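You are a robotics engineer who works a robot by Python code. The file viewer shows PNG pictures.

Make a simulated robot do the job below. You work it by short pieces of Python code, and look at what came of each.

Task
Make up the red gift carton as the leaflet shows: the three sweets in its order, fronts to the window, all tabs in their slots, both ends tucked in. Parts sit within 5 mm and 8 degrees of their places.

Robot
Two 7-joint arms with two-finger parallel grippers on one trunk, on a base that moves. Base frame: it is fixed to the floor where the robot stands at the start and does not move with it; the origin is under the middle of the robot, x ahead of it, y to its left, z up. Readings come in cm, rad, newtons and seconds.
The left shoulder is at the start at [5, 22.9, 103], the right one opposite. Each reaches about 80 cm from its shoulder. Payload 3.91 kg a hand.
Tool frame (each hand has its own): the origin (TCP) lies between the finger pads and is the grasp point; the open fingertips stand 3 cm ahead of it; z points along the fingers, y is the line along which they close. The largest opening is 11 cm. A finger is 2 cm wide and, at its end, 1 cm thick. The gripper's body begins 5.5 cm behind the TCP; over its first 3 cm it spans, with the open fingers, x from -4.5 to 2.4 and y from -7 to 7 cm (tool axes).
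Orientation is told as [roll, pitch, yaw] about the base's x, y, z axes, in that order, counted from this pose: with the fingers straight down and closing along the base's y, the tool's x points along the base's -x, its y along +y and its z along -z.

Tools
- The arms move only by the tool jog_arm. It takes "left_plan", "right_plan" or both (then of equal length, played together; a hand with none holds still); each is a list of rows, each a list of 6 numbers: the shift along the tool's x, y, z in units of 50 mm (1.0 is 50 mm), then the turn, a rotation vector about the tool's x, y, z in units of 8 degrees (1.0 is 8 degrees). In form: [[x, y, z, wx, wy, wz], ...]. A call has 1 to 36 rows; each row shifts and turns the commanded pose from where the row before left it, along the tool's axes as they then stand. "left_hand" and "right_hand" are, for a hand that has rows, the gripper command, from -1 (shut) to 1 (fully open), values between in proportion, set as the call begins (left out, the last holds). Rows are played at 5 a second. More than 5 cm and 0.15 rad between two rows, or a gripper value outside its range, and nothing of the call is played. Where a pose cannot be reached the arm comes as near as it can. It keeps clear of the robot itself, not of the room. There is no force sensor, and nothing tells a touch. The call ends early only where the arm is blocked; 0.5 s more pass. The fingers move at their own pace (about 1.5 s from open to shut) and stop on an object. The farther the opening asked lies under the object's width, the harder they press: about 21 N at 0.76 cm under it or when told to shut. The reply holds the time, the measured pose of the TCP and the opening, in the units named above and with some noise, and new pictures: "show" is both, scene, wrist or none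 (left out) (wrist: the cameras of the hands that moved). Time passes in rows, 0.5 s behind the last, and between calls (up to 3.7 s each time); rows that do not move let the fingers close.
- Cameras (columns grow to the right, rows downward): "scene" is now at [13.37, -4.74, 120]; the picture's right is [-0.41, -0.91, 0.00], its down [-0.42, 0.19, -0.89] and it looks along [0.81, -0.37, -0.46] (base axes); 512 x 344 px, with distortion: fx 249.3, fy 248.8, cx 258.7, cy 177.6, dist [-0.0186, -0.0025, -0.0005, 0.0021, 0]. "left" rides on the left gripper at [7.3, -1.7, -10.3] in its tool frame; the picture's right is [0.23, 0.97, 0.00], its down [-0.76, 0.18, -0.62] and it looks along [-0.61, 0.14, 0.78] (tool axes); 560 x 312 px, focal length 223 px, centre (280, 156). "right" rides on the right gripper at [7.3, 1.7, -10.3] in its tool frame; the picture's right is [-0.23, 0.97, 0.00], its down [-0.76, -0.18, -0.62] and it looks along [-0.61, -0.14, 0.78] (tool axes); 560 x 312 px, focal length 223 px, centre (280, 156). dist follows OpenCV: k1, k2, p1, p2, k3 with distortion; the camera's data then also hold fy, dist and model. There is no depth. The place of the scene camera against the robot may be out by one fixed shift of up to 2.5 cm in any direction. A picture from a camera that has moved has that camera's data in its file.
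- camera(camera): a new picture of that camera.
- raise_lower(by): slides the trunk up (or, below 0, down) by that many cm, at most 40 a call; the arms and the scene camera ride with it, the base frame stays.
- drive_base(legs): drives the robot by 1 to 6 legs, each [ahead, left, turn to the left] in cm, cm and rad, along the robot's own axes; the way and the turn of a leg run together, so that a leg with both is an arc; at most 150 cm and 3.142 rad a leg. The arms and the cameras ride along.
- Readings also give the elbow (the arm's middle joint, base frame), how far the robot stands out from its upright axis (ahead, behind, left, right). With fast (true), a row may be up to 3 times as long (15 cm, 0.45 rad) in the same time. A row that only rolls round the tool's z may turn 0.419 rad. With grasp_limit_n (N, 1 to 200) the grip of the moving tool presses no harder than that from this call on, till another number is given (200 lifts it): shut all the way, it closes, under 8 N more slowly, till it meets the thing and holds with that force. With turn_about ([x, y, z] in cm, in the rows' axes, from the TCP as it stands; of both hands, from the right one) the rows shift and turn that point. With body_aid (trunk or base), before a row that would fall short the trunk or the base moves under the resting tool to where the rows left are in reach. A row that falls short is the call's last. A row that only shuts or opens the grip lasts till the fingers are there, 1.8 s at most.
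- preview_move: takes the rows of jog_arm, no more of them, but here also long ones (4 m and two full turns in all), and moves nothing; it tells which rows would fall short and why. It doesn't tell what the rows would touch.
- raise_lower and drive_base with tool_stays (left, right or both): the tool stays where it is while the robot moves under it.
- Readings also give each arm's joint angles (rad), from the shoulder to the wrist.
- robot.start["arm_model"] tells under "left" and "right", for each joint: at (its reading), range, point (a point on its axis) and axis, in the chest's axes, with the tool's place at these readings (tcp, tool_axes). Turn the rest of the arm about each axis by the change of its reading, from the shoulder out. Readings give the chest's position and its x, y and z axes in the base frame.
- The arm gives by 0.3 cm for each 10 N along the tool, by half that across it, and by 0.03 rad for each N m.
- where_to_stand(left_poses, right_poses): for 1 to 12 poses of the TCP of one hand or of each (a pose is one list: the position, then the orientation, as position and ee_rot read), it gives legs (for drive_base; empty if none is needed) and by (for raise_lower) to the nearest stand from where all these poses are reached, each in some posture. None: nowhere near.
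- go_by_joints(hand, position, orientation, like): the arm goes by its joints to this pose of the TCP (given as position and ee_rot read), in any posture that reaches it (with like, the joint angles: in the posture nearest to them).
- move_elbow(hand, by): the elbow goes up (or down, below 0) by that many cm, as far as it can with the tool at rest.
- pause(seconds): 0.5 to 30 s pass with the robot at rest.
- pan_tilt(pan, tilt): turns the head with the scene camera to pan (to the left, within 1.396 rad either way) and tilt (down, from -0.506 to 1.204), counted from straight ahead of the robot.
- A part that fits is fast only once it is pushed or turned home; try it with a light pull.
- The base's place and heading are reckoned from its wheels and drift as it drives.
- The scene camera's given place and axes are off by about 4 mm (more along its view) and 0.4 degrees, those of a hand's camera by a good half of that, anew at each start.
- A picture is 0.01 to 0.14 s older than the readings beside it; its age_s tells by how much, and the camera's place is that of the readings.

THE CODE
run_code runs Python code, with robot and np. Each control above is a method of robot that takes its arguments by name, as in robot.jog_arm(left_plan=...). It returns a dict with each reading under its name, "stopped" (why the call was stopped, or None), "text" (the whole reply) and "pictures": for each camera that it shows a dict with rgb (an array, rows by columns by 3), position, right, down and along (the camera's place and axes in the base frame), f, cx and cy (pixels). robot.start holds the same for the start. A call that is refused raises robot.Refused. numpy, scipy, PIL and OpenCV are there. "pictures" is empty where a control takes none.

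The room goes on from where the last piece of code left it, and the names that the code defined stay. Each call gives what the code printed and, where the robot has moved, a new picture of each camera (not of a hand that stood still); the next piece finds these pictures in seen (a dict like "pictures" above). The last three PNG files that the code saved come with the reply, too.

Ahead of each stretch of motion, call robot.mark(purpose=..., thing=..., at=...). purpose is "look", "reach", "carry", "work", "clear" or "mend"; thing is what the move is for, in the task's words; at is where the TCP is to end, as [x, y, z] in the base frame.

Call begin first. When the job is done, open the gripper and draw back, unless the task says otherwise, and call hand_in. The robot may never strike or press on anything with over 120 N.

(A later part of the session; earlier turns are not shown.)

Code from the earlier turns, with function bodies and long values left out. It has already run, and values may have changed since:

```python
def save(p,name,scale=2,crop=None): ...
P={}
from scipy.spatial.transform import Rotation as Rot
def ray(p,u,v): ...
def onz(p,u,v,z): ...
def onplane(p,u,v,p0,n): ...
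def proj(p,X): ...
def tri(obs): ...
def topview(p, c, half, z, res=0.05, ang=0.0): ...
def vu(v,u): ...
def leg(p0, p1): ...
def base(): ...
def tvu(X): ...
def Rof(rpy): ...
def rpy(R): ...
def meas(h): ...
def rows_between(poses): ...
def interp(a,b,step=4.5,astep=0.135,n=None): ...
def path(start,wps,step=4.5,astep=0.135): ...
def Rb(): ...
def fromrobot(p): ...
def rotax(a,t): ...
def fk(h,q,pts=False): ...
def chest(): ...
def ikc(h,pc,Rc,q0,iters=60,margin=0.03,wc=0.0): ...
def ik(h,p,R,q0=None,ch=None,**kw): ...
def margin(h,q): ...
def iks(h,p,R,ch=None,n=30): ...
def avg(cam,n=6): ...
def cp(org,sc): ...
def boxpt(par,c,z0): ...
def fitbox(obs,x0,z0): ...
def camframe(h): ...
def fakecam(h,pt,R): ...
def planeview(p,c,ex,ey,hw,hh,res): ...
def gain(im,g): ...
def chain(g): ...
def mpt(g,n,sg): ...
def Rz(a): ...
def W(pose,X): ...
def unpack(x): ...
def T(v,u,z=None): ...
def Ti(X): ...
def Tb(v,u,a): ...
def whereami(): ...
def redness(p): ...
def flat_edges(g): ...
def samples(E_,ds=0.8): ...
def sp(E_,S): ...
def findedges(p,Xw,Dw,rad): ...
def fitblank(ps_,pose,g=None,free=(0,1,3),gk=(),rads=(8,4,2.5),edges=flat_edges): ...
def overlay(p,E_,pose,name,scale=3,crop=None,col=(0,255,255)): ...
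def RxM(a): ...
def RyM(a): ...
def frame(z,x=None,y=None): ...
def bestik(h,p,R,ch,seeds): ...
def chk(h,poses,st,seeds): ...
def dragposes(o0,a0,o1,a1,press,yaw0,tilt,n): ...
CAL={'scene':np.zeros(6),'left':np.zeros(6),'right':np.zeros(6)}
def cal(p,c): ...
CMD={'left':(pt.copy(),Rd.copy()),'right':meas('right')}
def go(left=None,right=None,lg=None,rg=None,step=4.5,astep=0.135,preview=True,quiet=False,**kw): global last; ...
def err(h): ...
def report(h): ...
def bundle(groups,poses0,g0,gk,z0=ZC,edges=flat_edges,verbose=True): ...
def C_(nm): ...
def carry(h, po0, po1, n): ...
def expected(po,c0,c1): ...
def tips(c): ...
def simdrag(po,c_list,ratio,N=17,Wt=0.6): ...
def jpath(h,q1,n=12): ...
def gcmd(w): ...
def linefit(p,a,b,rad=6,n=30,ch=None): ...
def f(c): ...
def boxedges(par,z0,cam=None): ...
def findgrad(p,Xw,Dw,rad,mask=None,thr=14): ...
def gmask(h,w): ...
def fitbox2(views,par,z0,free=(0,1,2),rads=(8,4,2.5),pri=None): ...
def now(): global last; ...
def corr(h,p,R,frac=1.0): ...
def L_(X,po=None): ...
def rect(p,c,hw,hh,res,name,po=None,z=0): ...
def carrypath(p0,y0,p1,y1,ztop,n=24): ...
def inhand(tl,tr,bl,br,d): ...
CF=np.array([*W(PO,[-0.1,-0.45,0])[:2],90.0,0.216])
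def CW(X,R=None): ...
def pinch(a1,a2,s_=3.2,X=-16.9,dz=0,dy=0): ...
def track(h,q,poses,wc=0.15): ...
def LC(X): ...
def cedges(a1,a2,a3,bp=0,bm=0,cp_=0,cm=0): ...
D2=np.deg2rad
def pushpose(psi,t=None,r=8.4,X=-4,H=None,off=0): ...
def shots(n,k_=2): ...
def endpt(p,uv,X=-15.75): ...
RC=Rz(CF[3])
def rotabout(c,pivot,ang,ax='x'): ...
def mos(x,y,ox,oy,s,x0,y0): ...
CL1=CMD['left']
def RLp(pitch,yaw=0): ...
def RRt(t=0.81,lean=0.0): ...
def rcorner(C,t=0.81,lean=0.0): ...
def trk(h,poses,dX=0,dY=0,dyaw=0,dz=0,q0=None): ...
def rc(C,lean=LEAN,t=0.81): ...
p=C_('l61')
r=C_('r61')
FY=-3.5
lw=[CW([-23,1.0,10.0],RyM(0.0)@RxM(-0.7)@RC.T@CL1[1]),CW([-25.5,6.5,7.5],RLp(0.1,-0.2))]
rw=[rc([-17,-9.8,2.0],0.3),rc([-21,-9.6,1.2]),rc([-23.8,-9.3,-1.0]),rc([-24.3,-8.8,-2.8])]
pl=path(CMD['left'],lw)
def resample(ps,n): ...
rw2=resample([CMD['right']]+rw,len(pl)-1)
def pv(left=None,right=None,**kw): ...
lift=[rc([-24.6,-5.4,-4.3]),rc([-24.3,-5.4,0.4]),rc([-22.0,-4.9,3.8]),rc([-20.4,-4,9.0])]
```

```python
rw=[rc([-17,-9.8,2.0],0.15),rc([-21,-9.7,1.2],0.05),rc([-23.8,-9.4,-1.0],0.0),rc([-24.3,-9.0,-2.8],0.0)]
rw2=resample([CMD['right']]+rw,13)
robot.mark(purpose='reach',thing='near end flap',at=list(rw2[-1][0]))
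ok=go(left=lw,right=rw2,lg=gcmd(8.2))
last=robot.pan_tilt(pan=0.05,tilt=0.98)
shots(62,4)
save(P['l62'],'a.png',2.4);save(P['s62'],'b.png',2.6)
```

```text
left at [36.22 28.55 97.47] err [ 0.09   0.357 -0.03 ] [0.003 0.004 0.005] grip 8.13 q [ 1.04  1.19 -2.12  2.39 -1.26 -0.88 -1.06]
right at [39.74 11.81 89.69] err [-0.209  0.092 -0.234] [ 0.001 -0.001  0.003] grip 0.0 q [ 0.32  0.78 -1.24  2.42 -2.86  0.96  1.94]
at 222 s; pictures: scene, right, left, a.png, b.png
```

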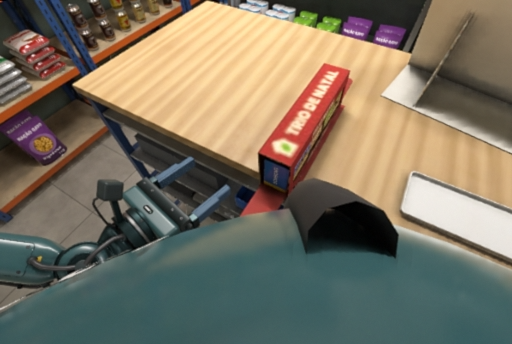

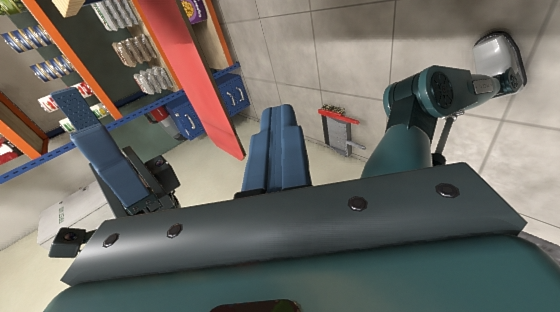

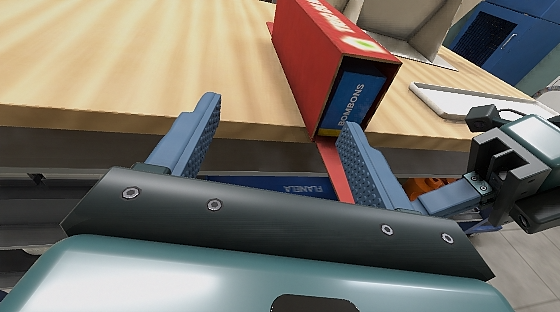

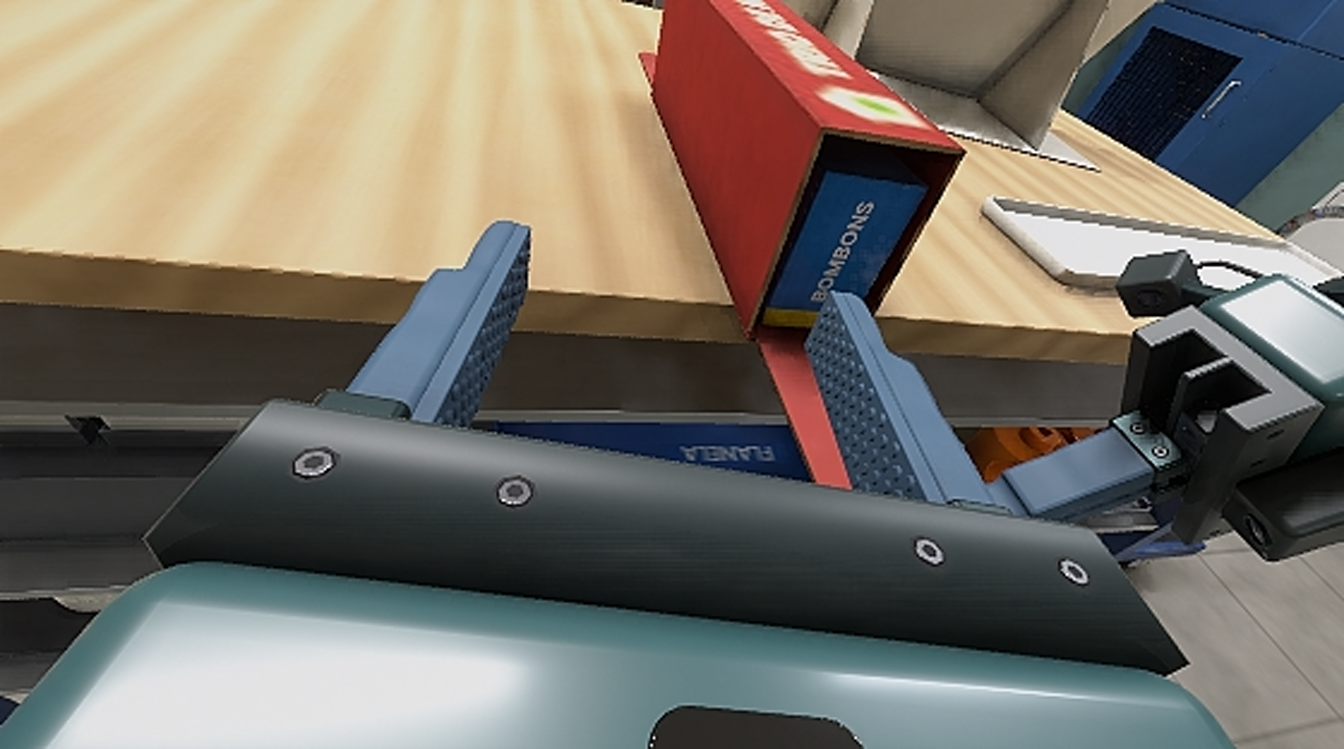

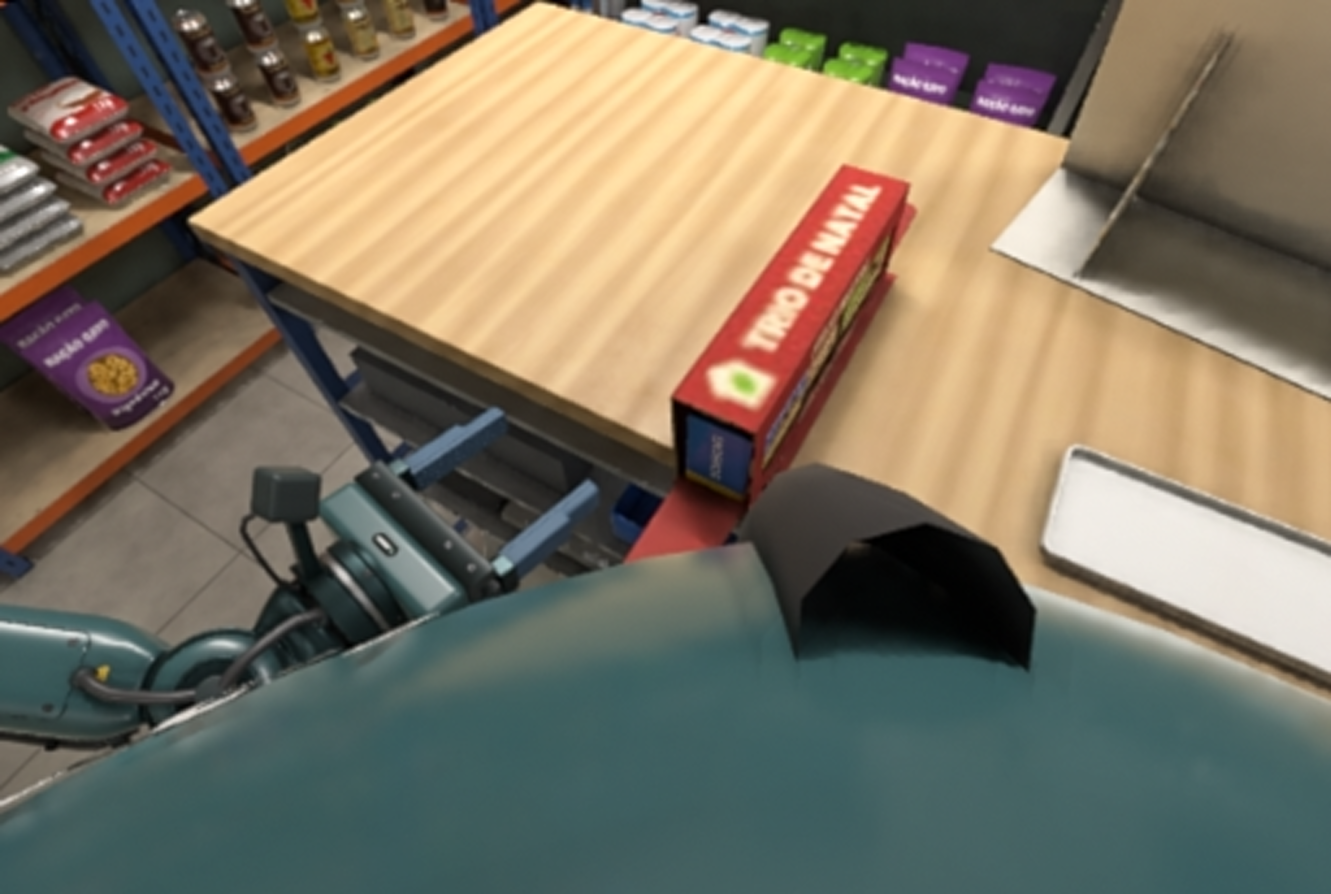

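```python
P['l62']=avg('left',8);P['r62']=avg('right',8)
save(P['l62'],'a.png',8,(300,40,420,160));save(P['r62'],'b.png',6,(130,0,310,180))
print(LC(meas('right')[0]),LC(meas('left')[0]),LC(np.array(last['right_elbow'])),LC(np.array(last['left_elbow'])))
```

```text
[-25.516 -10.279  -0.28 ] [-25.334   6.788   7.49 ] [-17.134 -52.753   9.71 ] [-58.022  32.645  24.37 ]
at 222 s; pictures: a.png, b.png
```

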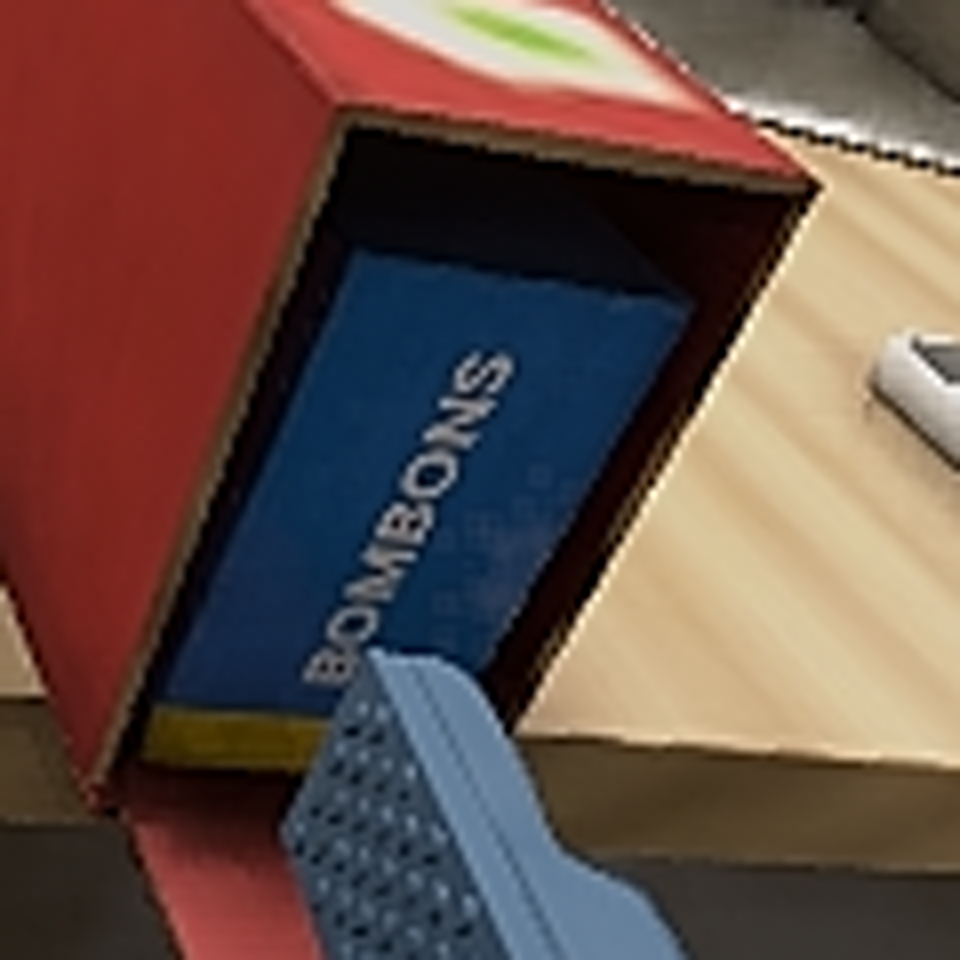

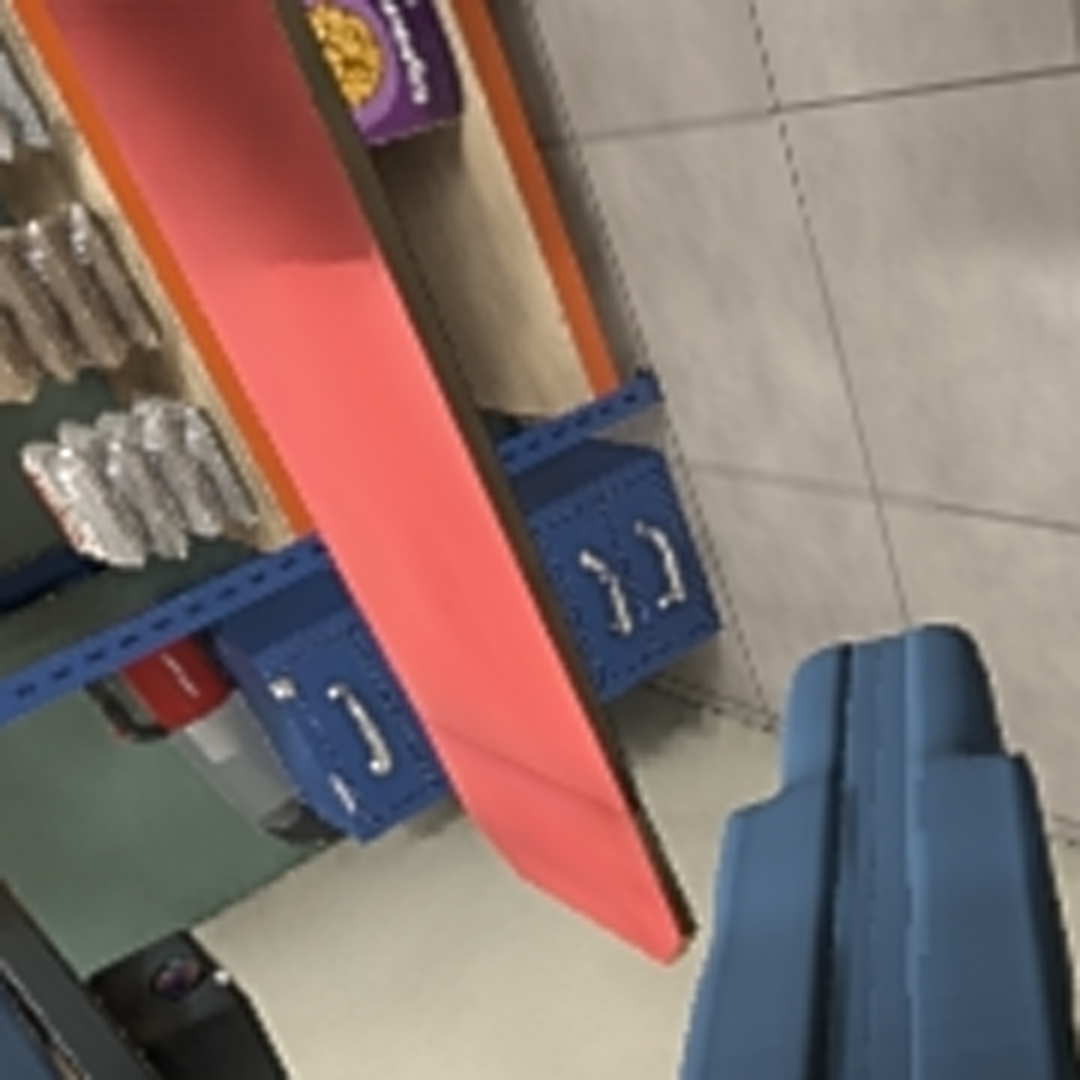

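```python
a,b=C_('l61'),C_('l62')
for nm,u1,u2 in [('topfront out',(178,122),(820,183)),('topfront in',(197,145),(795,197)),('topback out',(76,648),(338,105)),('topback in',(93,636),(350,128)),('back bot out',(828,727),(88,782)),('sweet bot back',(835,668),(140,760)),('sweet top front',(345,168),(695,300)),('flap back root',(866,738),(130,820))]:
    X,r_=tri([(a,*mos(*u1,0,0,7,265,50)),(b,*mos(*u2,0,0,8,300,40))]);print(nm,LC(X),np.round(r_,2))
r=C_('r62')
for Z in(0.22,0.1):
  print(Z,[ (nm,LC(onz(r,*mos(x,y,0,0,6,130,0),90+Z)).round(2)[:2]) for nm,(x,y) in {'crease front':(628,812),'crease back':(420,718),'ch front':(685,940),'tip front':(667,965),'tip back':(520,873),'ch back':(478,823),'edge0':(273,0),'edgeb0':(55,0)}.items()])
```

```text
topfront out [-15.85   -6.197  10.135] [0.1 0.1]
topfront in [-15.819  -6.012   9.914] [0.11 0.11]
topback out [-15.872   0.105  10.031] [0.1 0.1]
topback in [-15.9    -0.124   9.848] [0.09 0.09]
back bot out [-15.714  -0.374   0.324] [0.07 0.07]
sweet bot back [-15.525  -1.155   0.592] [0.11 0.11]
sweet top front [-15.326  -5.926   8.341] [0.13 0.13]
flap back root [-16.492  -0.809   0.331] [0.06 0.06]
0.22 [('crease front', array([-25.24,  -6.61])), ('crease back', array([-25.46,  -1.03])), ('ch front', array([-27.09,  -6.66])), ('tip front', array([-27.89,  -5.78])), ('tip back', array([-27.87,  -1.91])), ('ch back', array([-27.21,  -1.17])), ('edge0', array([-17.65,  -6.57])), ('edgeb0', array([-17.04,  -1.35]))]
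0.1 [('crease front', array([-25.41,  -6.32])), ('crease back', array([-25.63,  -0.6 ])), ('ch front', array([-27.31,  -6.36])), ('tip front', array([-28.13,  -5.47])), ('tip back', array([-28.1,  -1.5])), ('ch back', array([-27.43,  -0.75])), ('edge0', array([-17.64,  -6.27])), ('edgeb0', array([-17.02,  -0.94]))]
at 222 s; pictures: none, as the robot has not moved
```

```python
HX=-16.15
lift=[rc([-24.6,-7.2,-3.9],0),rc([-24.6,-5.6,-4.3],0),rc([-24.6,-5.6,-2.2],0),rc([-24.5,-5.6,0],0.05),rc([-23.3,-5.3,3.5],0.15),rc([-21.9,-4.6,7],0.25),rc([-20.75,-3.9,10.4],0.33)]
robot.mark(purpose='work',thing='fold the near end flap up',at=list(lift[-1][0]))
ok=go(right=lift)
if ok:
    lw=[CW([-25.2,1.0,6.6],RLp(0.0,-0.1)),CW([-24.2,-2.8,6.1],RLp(-0.1,0)),CW([-23.2,FY,6.0],RLp(-0.1))]
    P['l63a']=avg('left',4)
    robot.mark(purpose='reach',thing='near end flap edges',at=list(lw[-1][0]))
    save(P['l63a'],'c.png',2.4)
print(LC(meas('right')[0]),LC(np.array(last['right_elbow'])))
P['r63']=avg('right',4);save(P['r63'],'b.png',2.4)
```

```text
right at [ 42.86  17.45 103.56] err [-0.379 -0.211  0.259] [-0.001 -0.     0.006] grip 0.0 q [ 0.59  0.55 -0.8   2.39 -2.07  1.32  1.96]
[-21.228  -5.436  13.56 ] [-12.469 -43.948   9.51 ]
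at 224 s; pictures: scene, right, c.png, b.png
```

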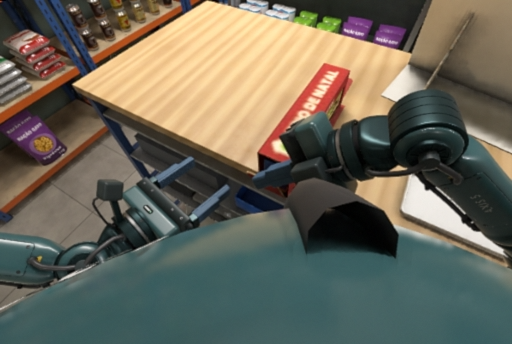

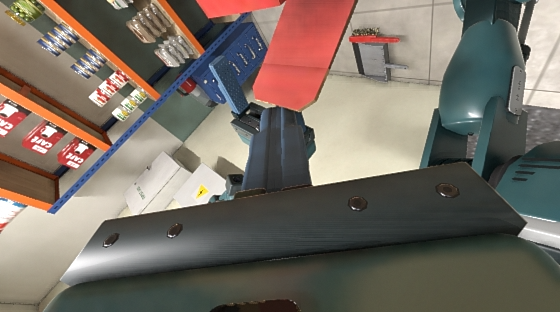

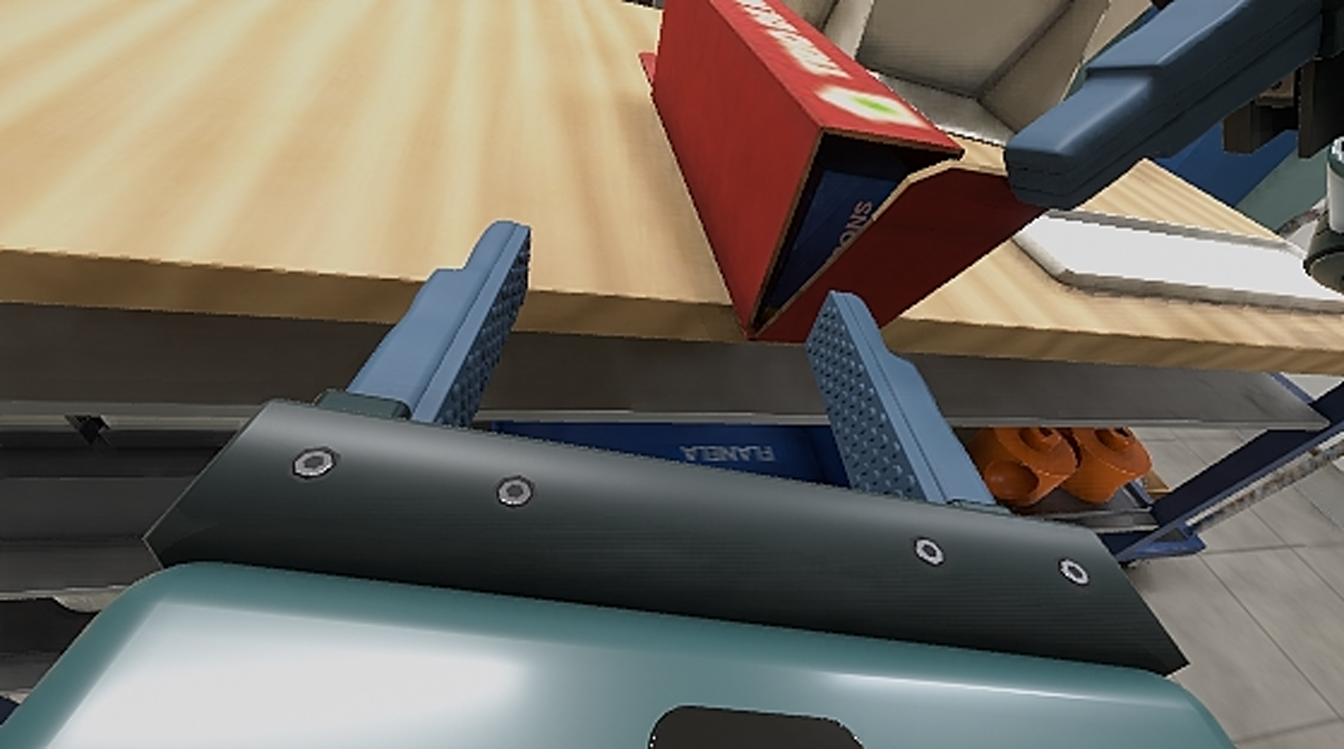

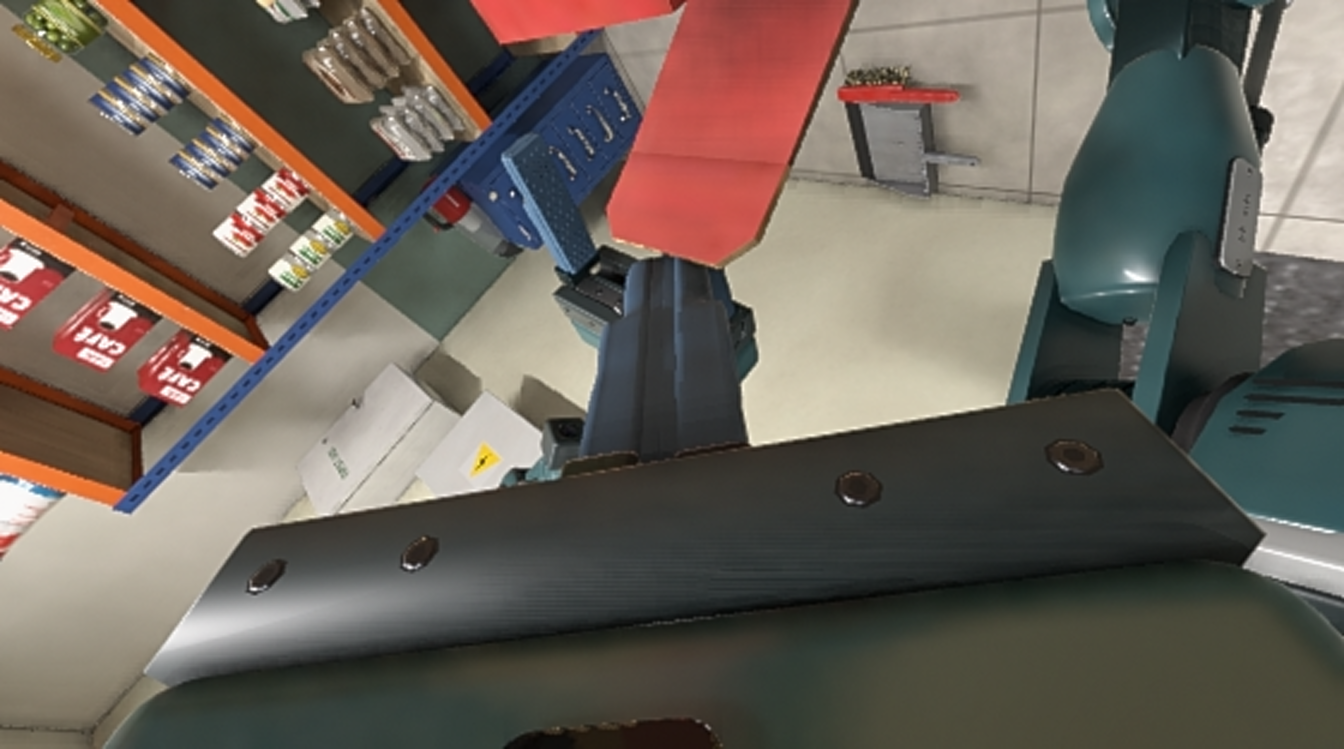

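```python
Yax=RC@np.array([0,1.,0])
def ypt(p,uv,Y): return LC(onplane(p,*uv,CW([0,Y,0]),Yax))
def bet(X): 
    d=np.array([HX-X[0],X[2]-0.11]);return np.round([np.degrees(np.arctan2(d[1],d[0])),np.linalg.norm(d)],2)
a,r=C_('l63a'),C_('r63')
u=lambda x,y,s=2.4:mos(x,y,0,0,s,0,0)
for nm,u1,u2 in [('tip back',(947,167),(612,238)),('ch back',(905,180),(608,208))]:
    X,r_=tri([(a,*u(*u1)),(r,*u(*u2))]);print(nm,LC(X),np.round(r_,2),bet(LC(X)))
for nm,uv,Y in [('crease back',(632,153),-0.72),('crease front',(788,168),-6.33),('tip front',(722,266),-5.5),('ch front',(762,238),-6.33)]:
    X=ypt(r,u(*uv),Y);print(nm,X,bet(X))
for uv in [(905,180),(830,265),(790,310)]:
    X=ypt(a,u(*uv),-0.72);print(X,bet(X))
save(P['l63a'],'a.png',7,(300,30,470,160))
```

```text
tip back [-20.66   -1.575  11.221] [0.08 0.08] [67.91 11.99]
ch back [-20.323  -0.808  10.488] [0.01 0.01] [68.09 11.19]
crease back [-19.776  -0.72    8.819] [67.39  9.43]
crease front [-19.767  -6.33    8.842] [67.5   9.45]
tip front [-20.843  -5.5    11.046] [66.77 11.9 ]
ch front [-20.482  -6.33   10.292] [66.95 11.06]
[-20.448  -0.72   10.53 ] [67.59 11.27]
[-18.991  -0.72    6.495] [66.01  6.99]
[-17.883  -0.72    3.465] [62.67  3.78]
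at 224 s; pictures: a.png
```

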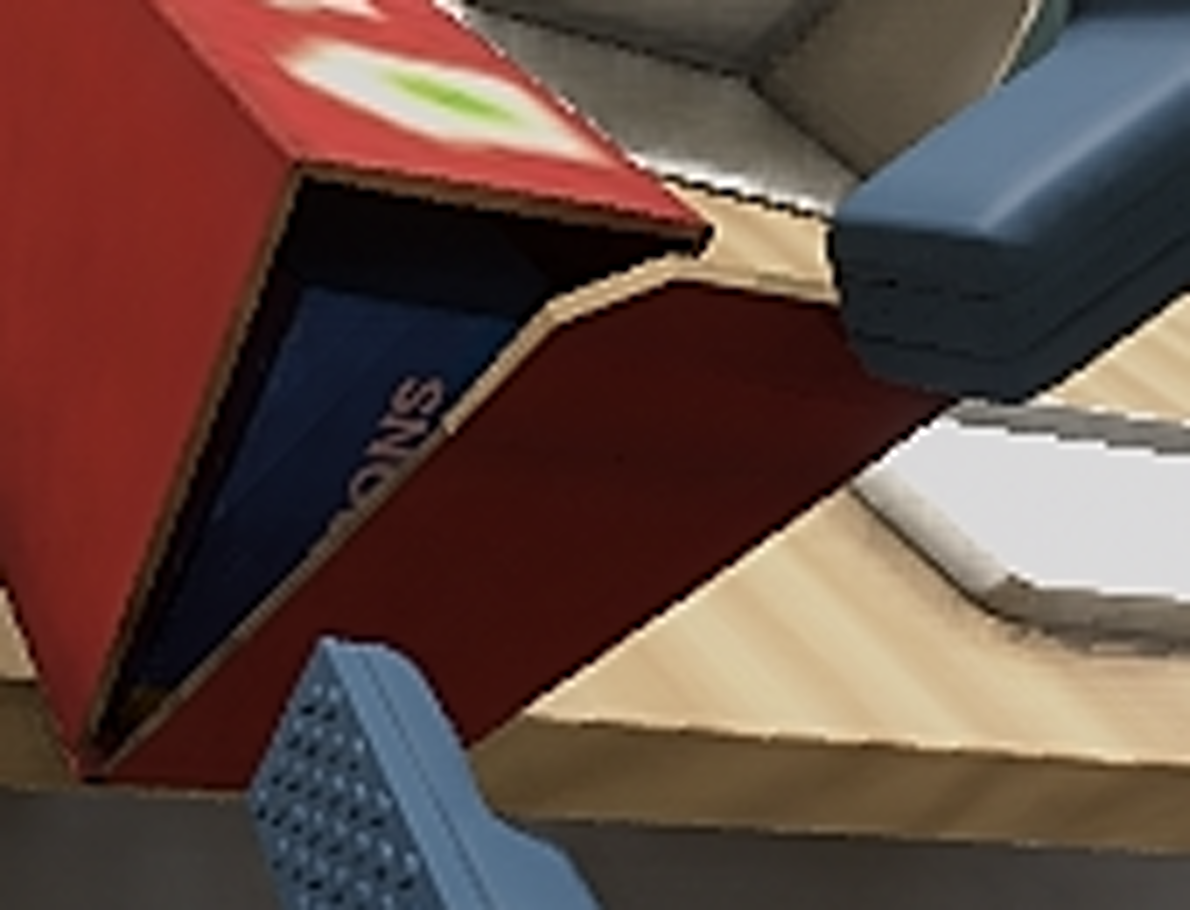

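```python
HX=-16.3;FY=-3.52
def ltip(T_,pitch): R=RLp(pitch);return CW(np.array(T_)-2.9*R[:,2],R)
CMD['left']=meas('left')
lw=[CW([-25.0,1.0,6.6],RLp(-0.02,-0.1)),ltip([-21.2,-2.9,6.0],-0.15),ltip([-19.6,FY,6.0],-0.15),ltip([-17.85,FY,6.0],-0.15)]
robot.mark(purpose='reach',thing='near end flap edges',at=list(lw[-1][0]))
ok=go(left=lw)
def tipL(): p,R=meas('left');return LC(p+2.9*R[:,2])
def corR(): p,R=meas('right');return LC(p+R@[1,1,2.9])
print(tipL(),corR())
shots(64,4);save(P['l64'],'a.png',2.4);save(P['r64'],'b.png',2.4)
```

```text
NOT RUN: left hand would fall short: row 4 (row 4: the arm would meet the robot's body; short by 2.1 cm and 0.087 rad; another posture of the arm reaches the last pose; with body_aid the robot looks for a place from which the rows are in reach)
[-22.516   6.221   7.18 ] [-21.173  -4.027  10.658]
at 224 s; pictures: scene, a.png, b.png
```

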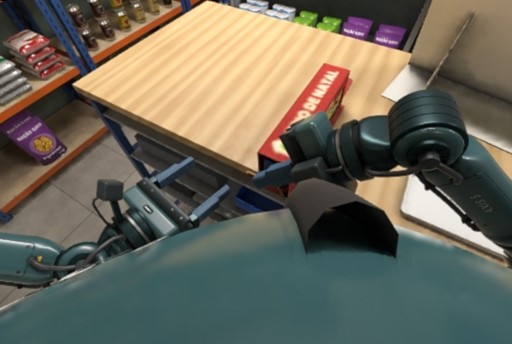

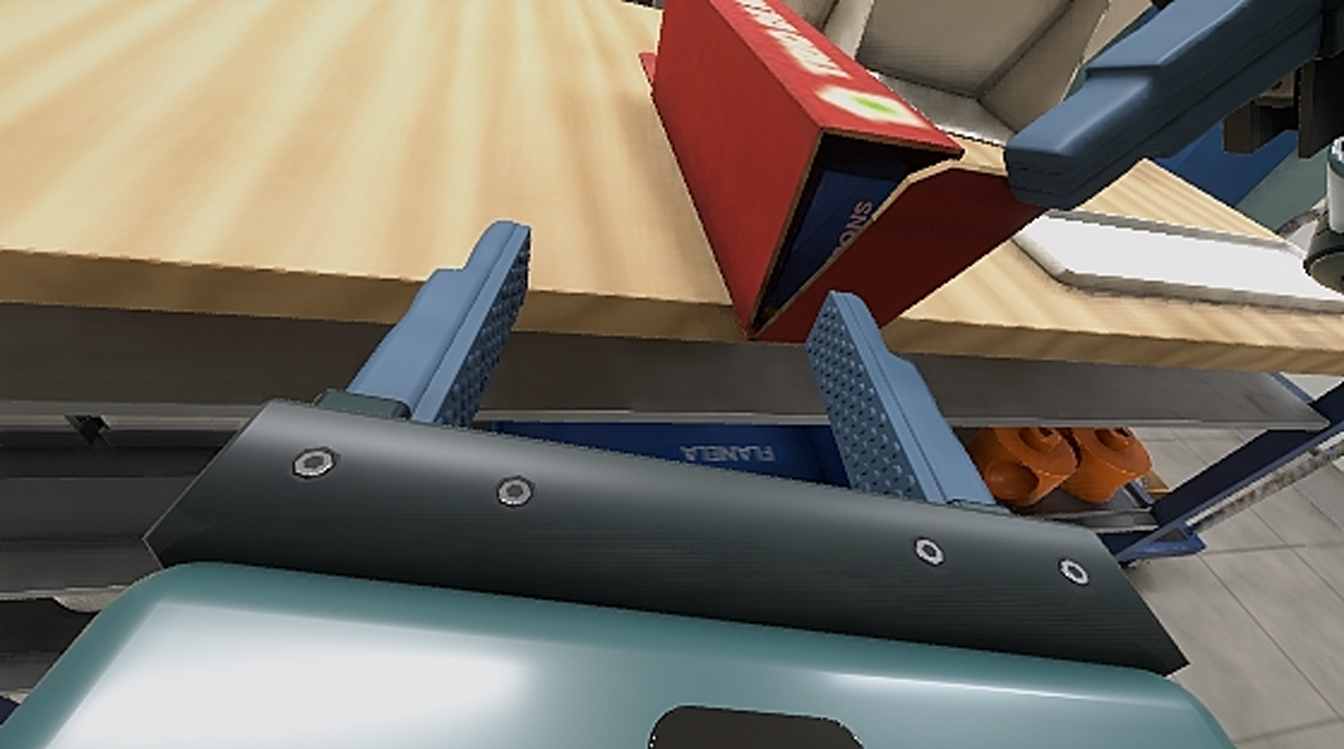

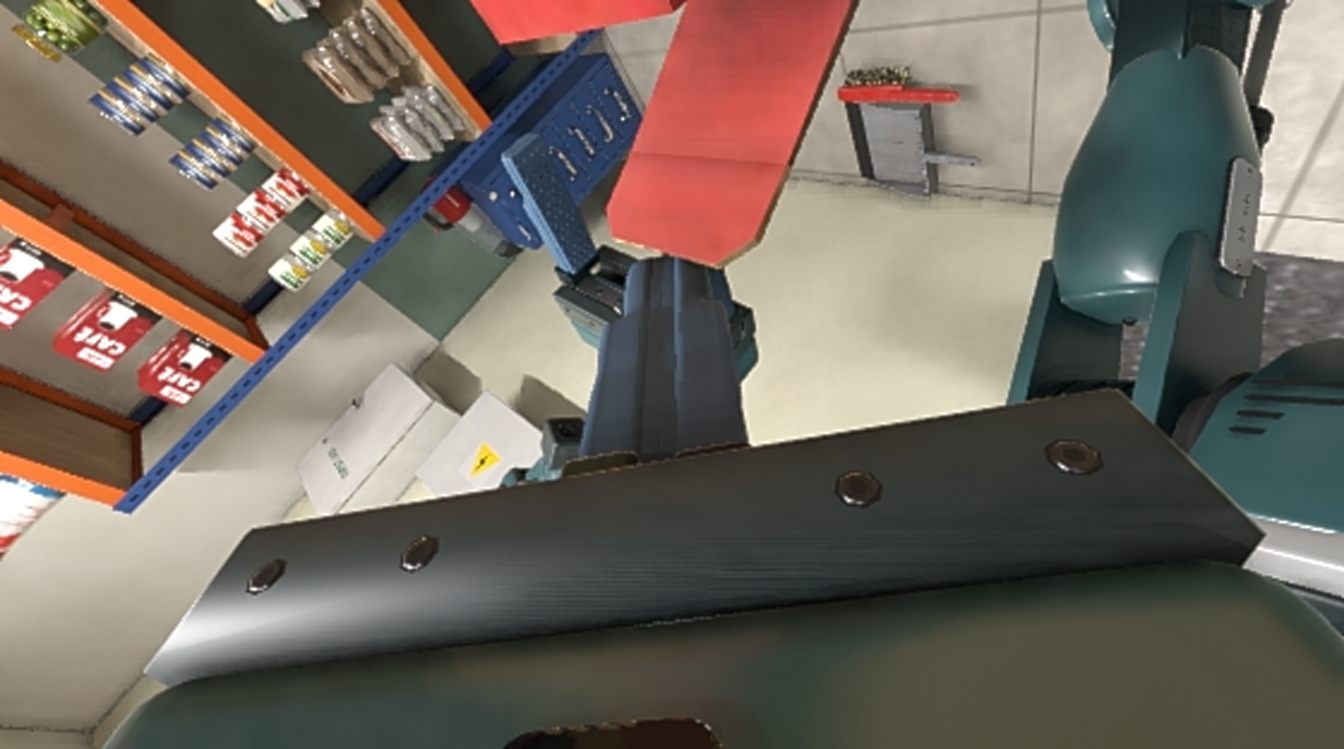

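```python
def ltip(T_,pitch,yaw=0): R=RLp(pitch,yaw);return CW(np.array(T_)-2.9*R[:,2],R)
for pit in(-0.15,-0.05,0.05):
    lw=[ltip([-21.0,1.0,6.4],0.05,-0.2),ltip([-20.2,-2.2,6.1],0.0,-0.13),ltip([-19.3,FY,6.0],pit/2,-0.05),ltip([-17.85,FY,6.0],pit)]
    print(pit,end=' ');pv(left=lw)
```

```text
-0.15 5 every row is in reach
-0.05 5 every row is in reach
0.05 5 every row is in reach
at 224 s; pictures: scene
```

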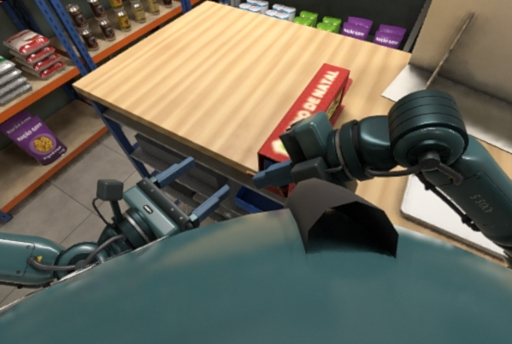

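```python
pit=-0.12
lw=[ltip([-21.0,1.0,6.4],0.05,-0.2),ltip([-20.2,-2.2,6.1],0.0,-0.13),ltip([-19.3,FY,6.0],pit/2,-0.05),ltip([-17.85,FY,6.0],pit)]
robot.mark(purpose='reach',thing='near end flap edges',at=list(lw[-1][0]))
ok=go(left=lw)
print(tipL(),corR())
shots(64,4);save(P['l64'],'a.png',2.4);save(P['r64'],'b.png',2.4)
```

```text
left at [42.83 19.17 95.8 ] err [-0.107 -0.258  0.147] [-0.001 -0.005 -0.005] grip 8.13 q [ 0.74  0.6  -1.97  2.15 -1.25 -1.39 -1.34]
[-18.012  -3.761   6.161] [-21.18   -4.008  10.621]
at 225 s; pictures: scene, left, a.png, b.png
```

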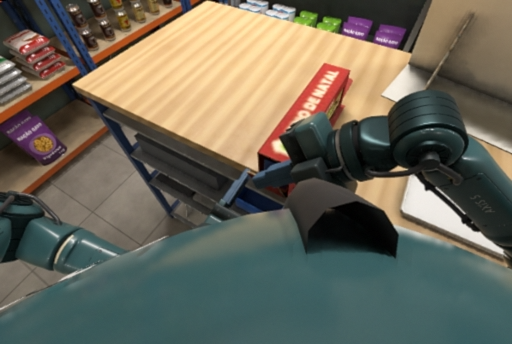

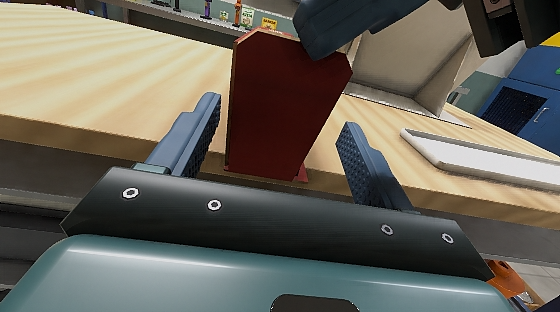

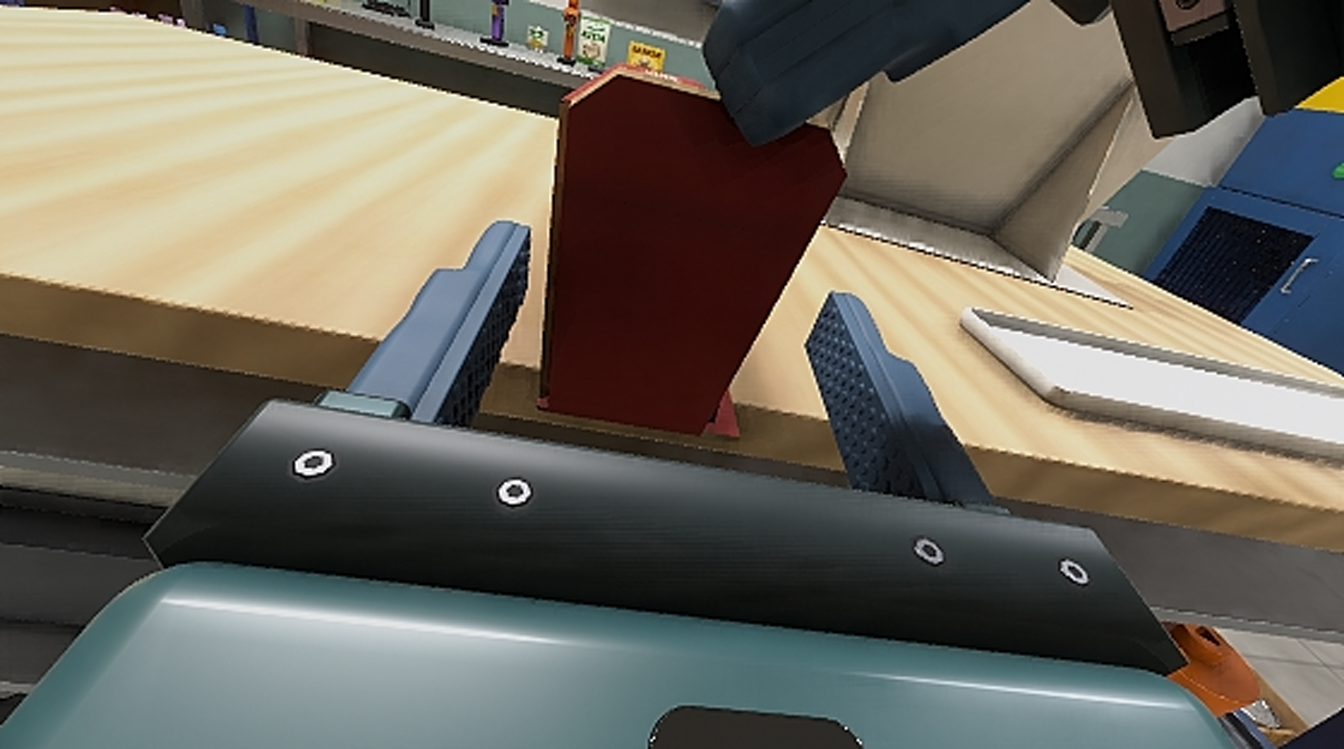

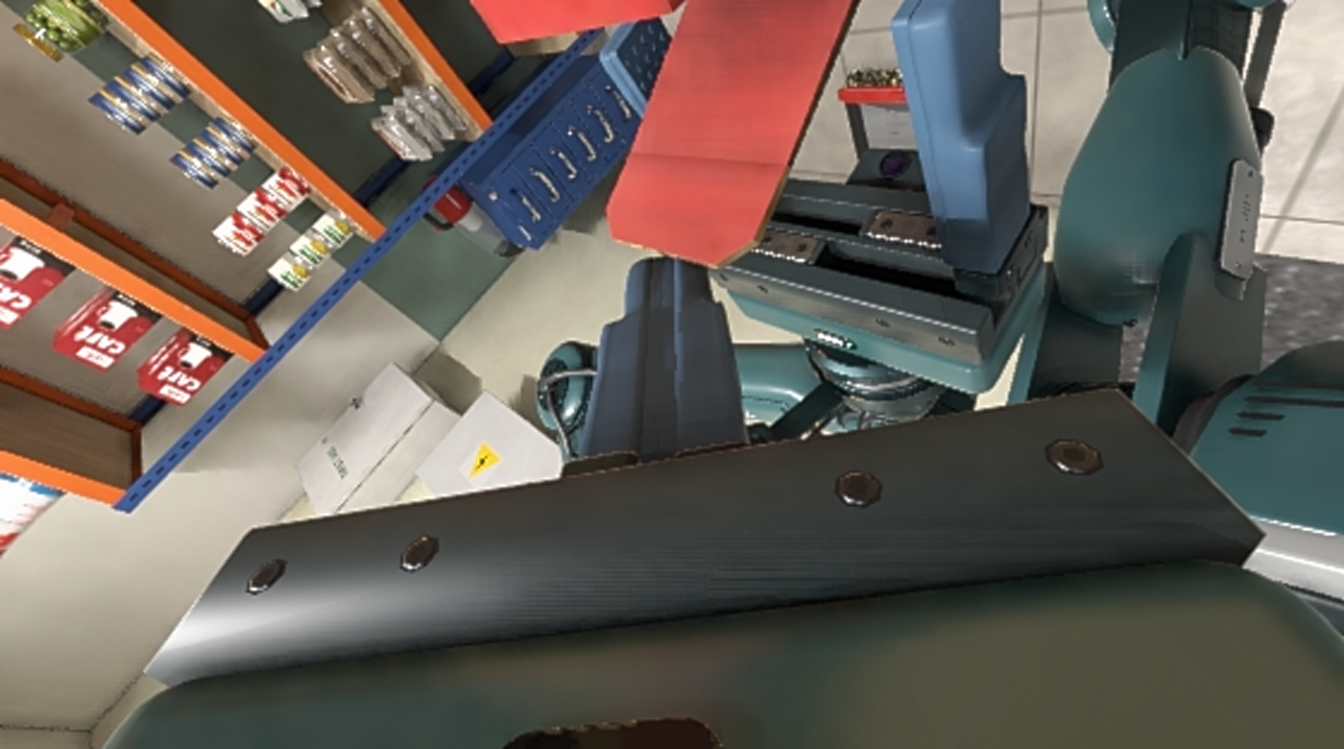

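```python
a,b,r=C_('l63a'),C_('l64'),C_('r64')
u7=lambda x,y:mos(x,y,0,0,7,300,30)
for nm,obs in [('tip back outer',[(a,*u7(675,279)),(b,*u(615,76))]),('ch back outer',[(a,*u7(555,320)),(b,*u(570,107))]),('root back',[(a,*u7(108,772)),(b,*u(549,410))]),('ch front',[(b,*u(846,176)),(r,*u(762,243))]),('tip front',[(b,*u(829,129)),(r,*u(722,268))])]:
    X,r_=tri(obs);print(nm,LC(X),np.round(r_,2))
# flap outer plane
def flapplane(beta,off=0.11):
    n=np.array([-np.sin(beta),0,-np.cos(beta)]);return CW(np.array([HX,0,0.11])+off*n),RC@n
o,n=flapplane(D2(68.5))
for uv in [(570,107),(560,260),(549,410),(846,176),(775,305),(702,434)]: print(uv,LC(onplane(b,*u(*uv),o,n)))
# left fingertips by the model, seen in the right camera
p,R=meas('left');E_=[]
for s in(1,-1):
    q=[p+R@[x,s*4.065,z] for x,z in[(1,0),(1,2.9),(-1,2.9),(-1,0)]];E_+=list(zip(q,q[1:]))
overlay(r,E_,None,'a.png',4,(220,0,460,150));overlay(b,E_,None,'b.png',4,(170,0,420,200))
```

```text
tip back outer [-21.075  -1.422  11.25 ] [0.08 0.08]
ch back outer [-20.718  -0.678  10.542] [0.07 0.07]
root back [-16.327  -0.717   0.413] [0.13 0.13]
ch front [-20.468  -6.355  10.417] [0.07 0.07]
tip front [-20.736  -5.58   11.169] [0.07 0.07]
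(570, 107) [-20.489  -0.63   10.444]
(560, 260) [-19.077  -0.673   6.859]
(549, 410) [-16.537  -0.711   0.412]
(846, 176) [-20.494  -6.284  10.456]
(775, 305) [-19.078  -6.276   6.861]
(702, 434) [-16.578  -6.192   0.516]
at 225 s; pictures: a.png, b.png
```

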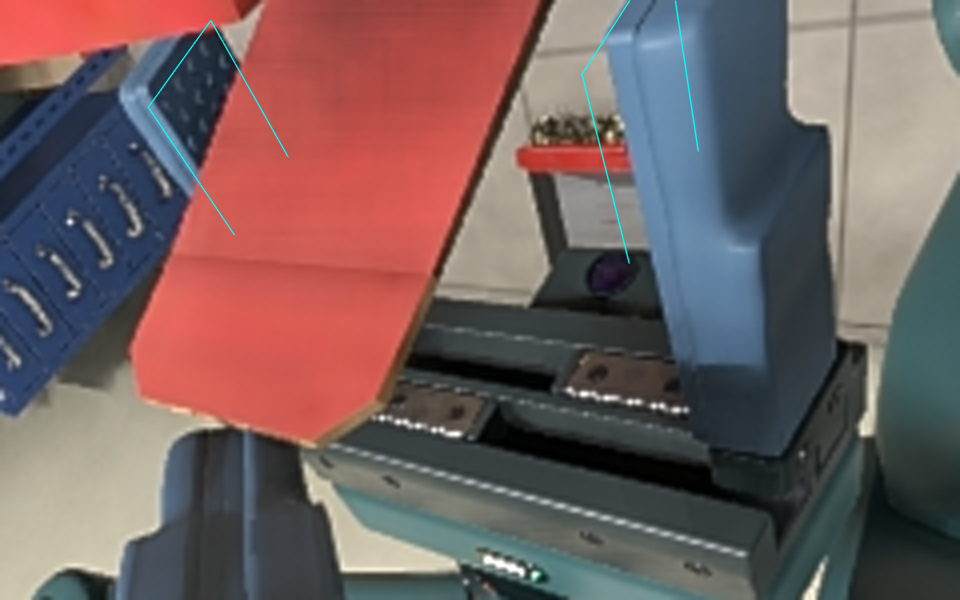

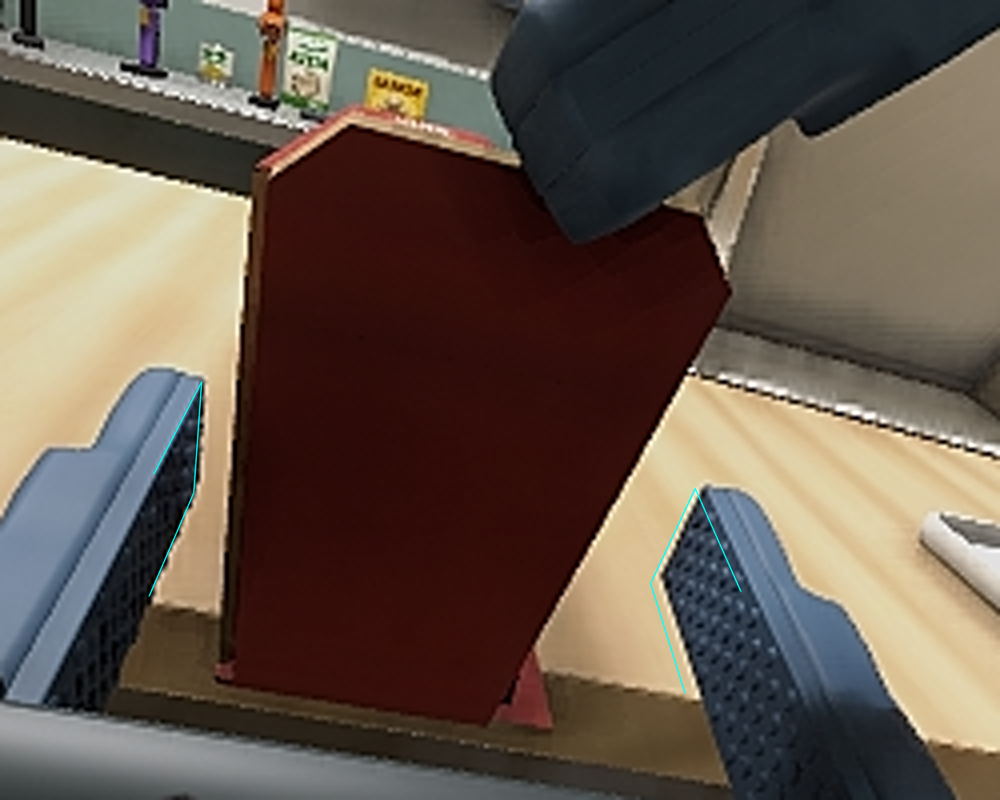

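```python
FY=-3.47
CMD['left']=meas('left')
w=(CMD['left'][0]+RC@[0.08,0.33,0],RC@RLp(-0.12))
robot.mark(purpose='reach',thing='near end flap edges',at=list(w[0]))
ok=go(left=[w,w,w],lg=-1)
print(tipL(),corR())
shots(65,4);save(P['l65'],'a.png',4,(170,0,420,200));save(P['r65'],'b.png',4,(180,0,460,150))
```

```text
left at [42.91 19.47 95.8 ] err [ 0.073 -0.039  0.   ] [-0.001  0.007  0.005] grip 5.47 q [ 0.75  0.6  -1.98  2.16 -1.23 -1.4  -1.34]
[-17.865  -3.458   6.126] [-21.297  -3.982  10.581]
at 226 s; pictures: scene, left, a.png, b.png
```

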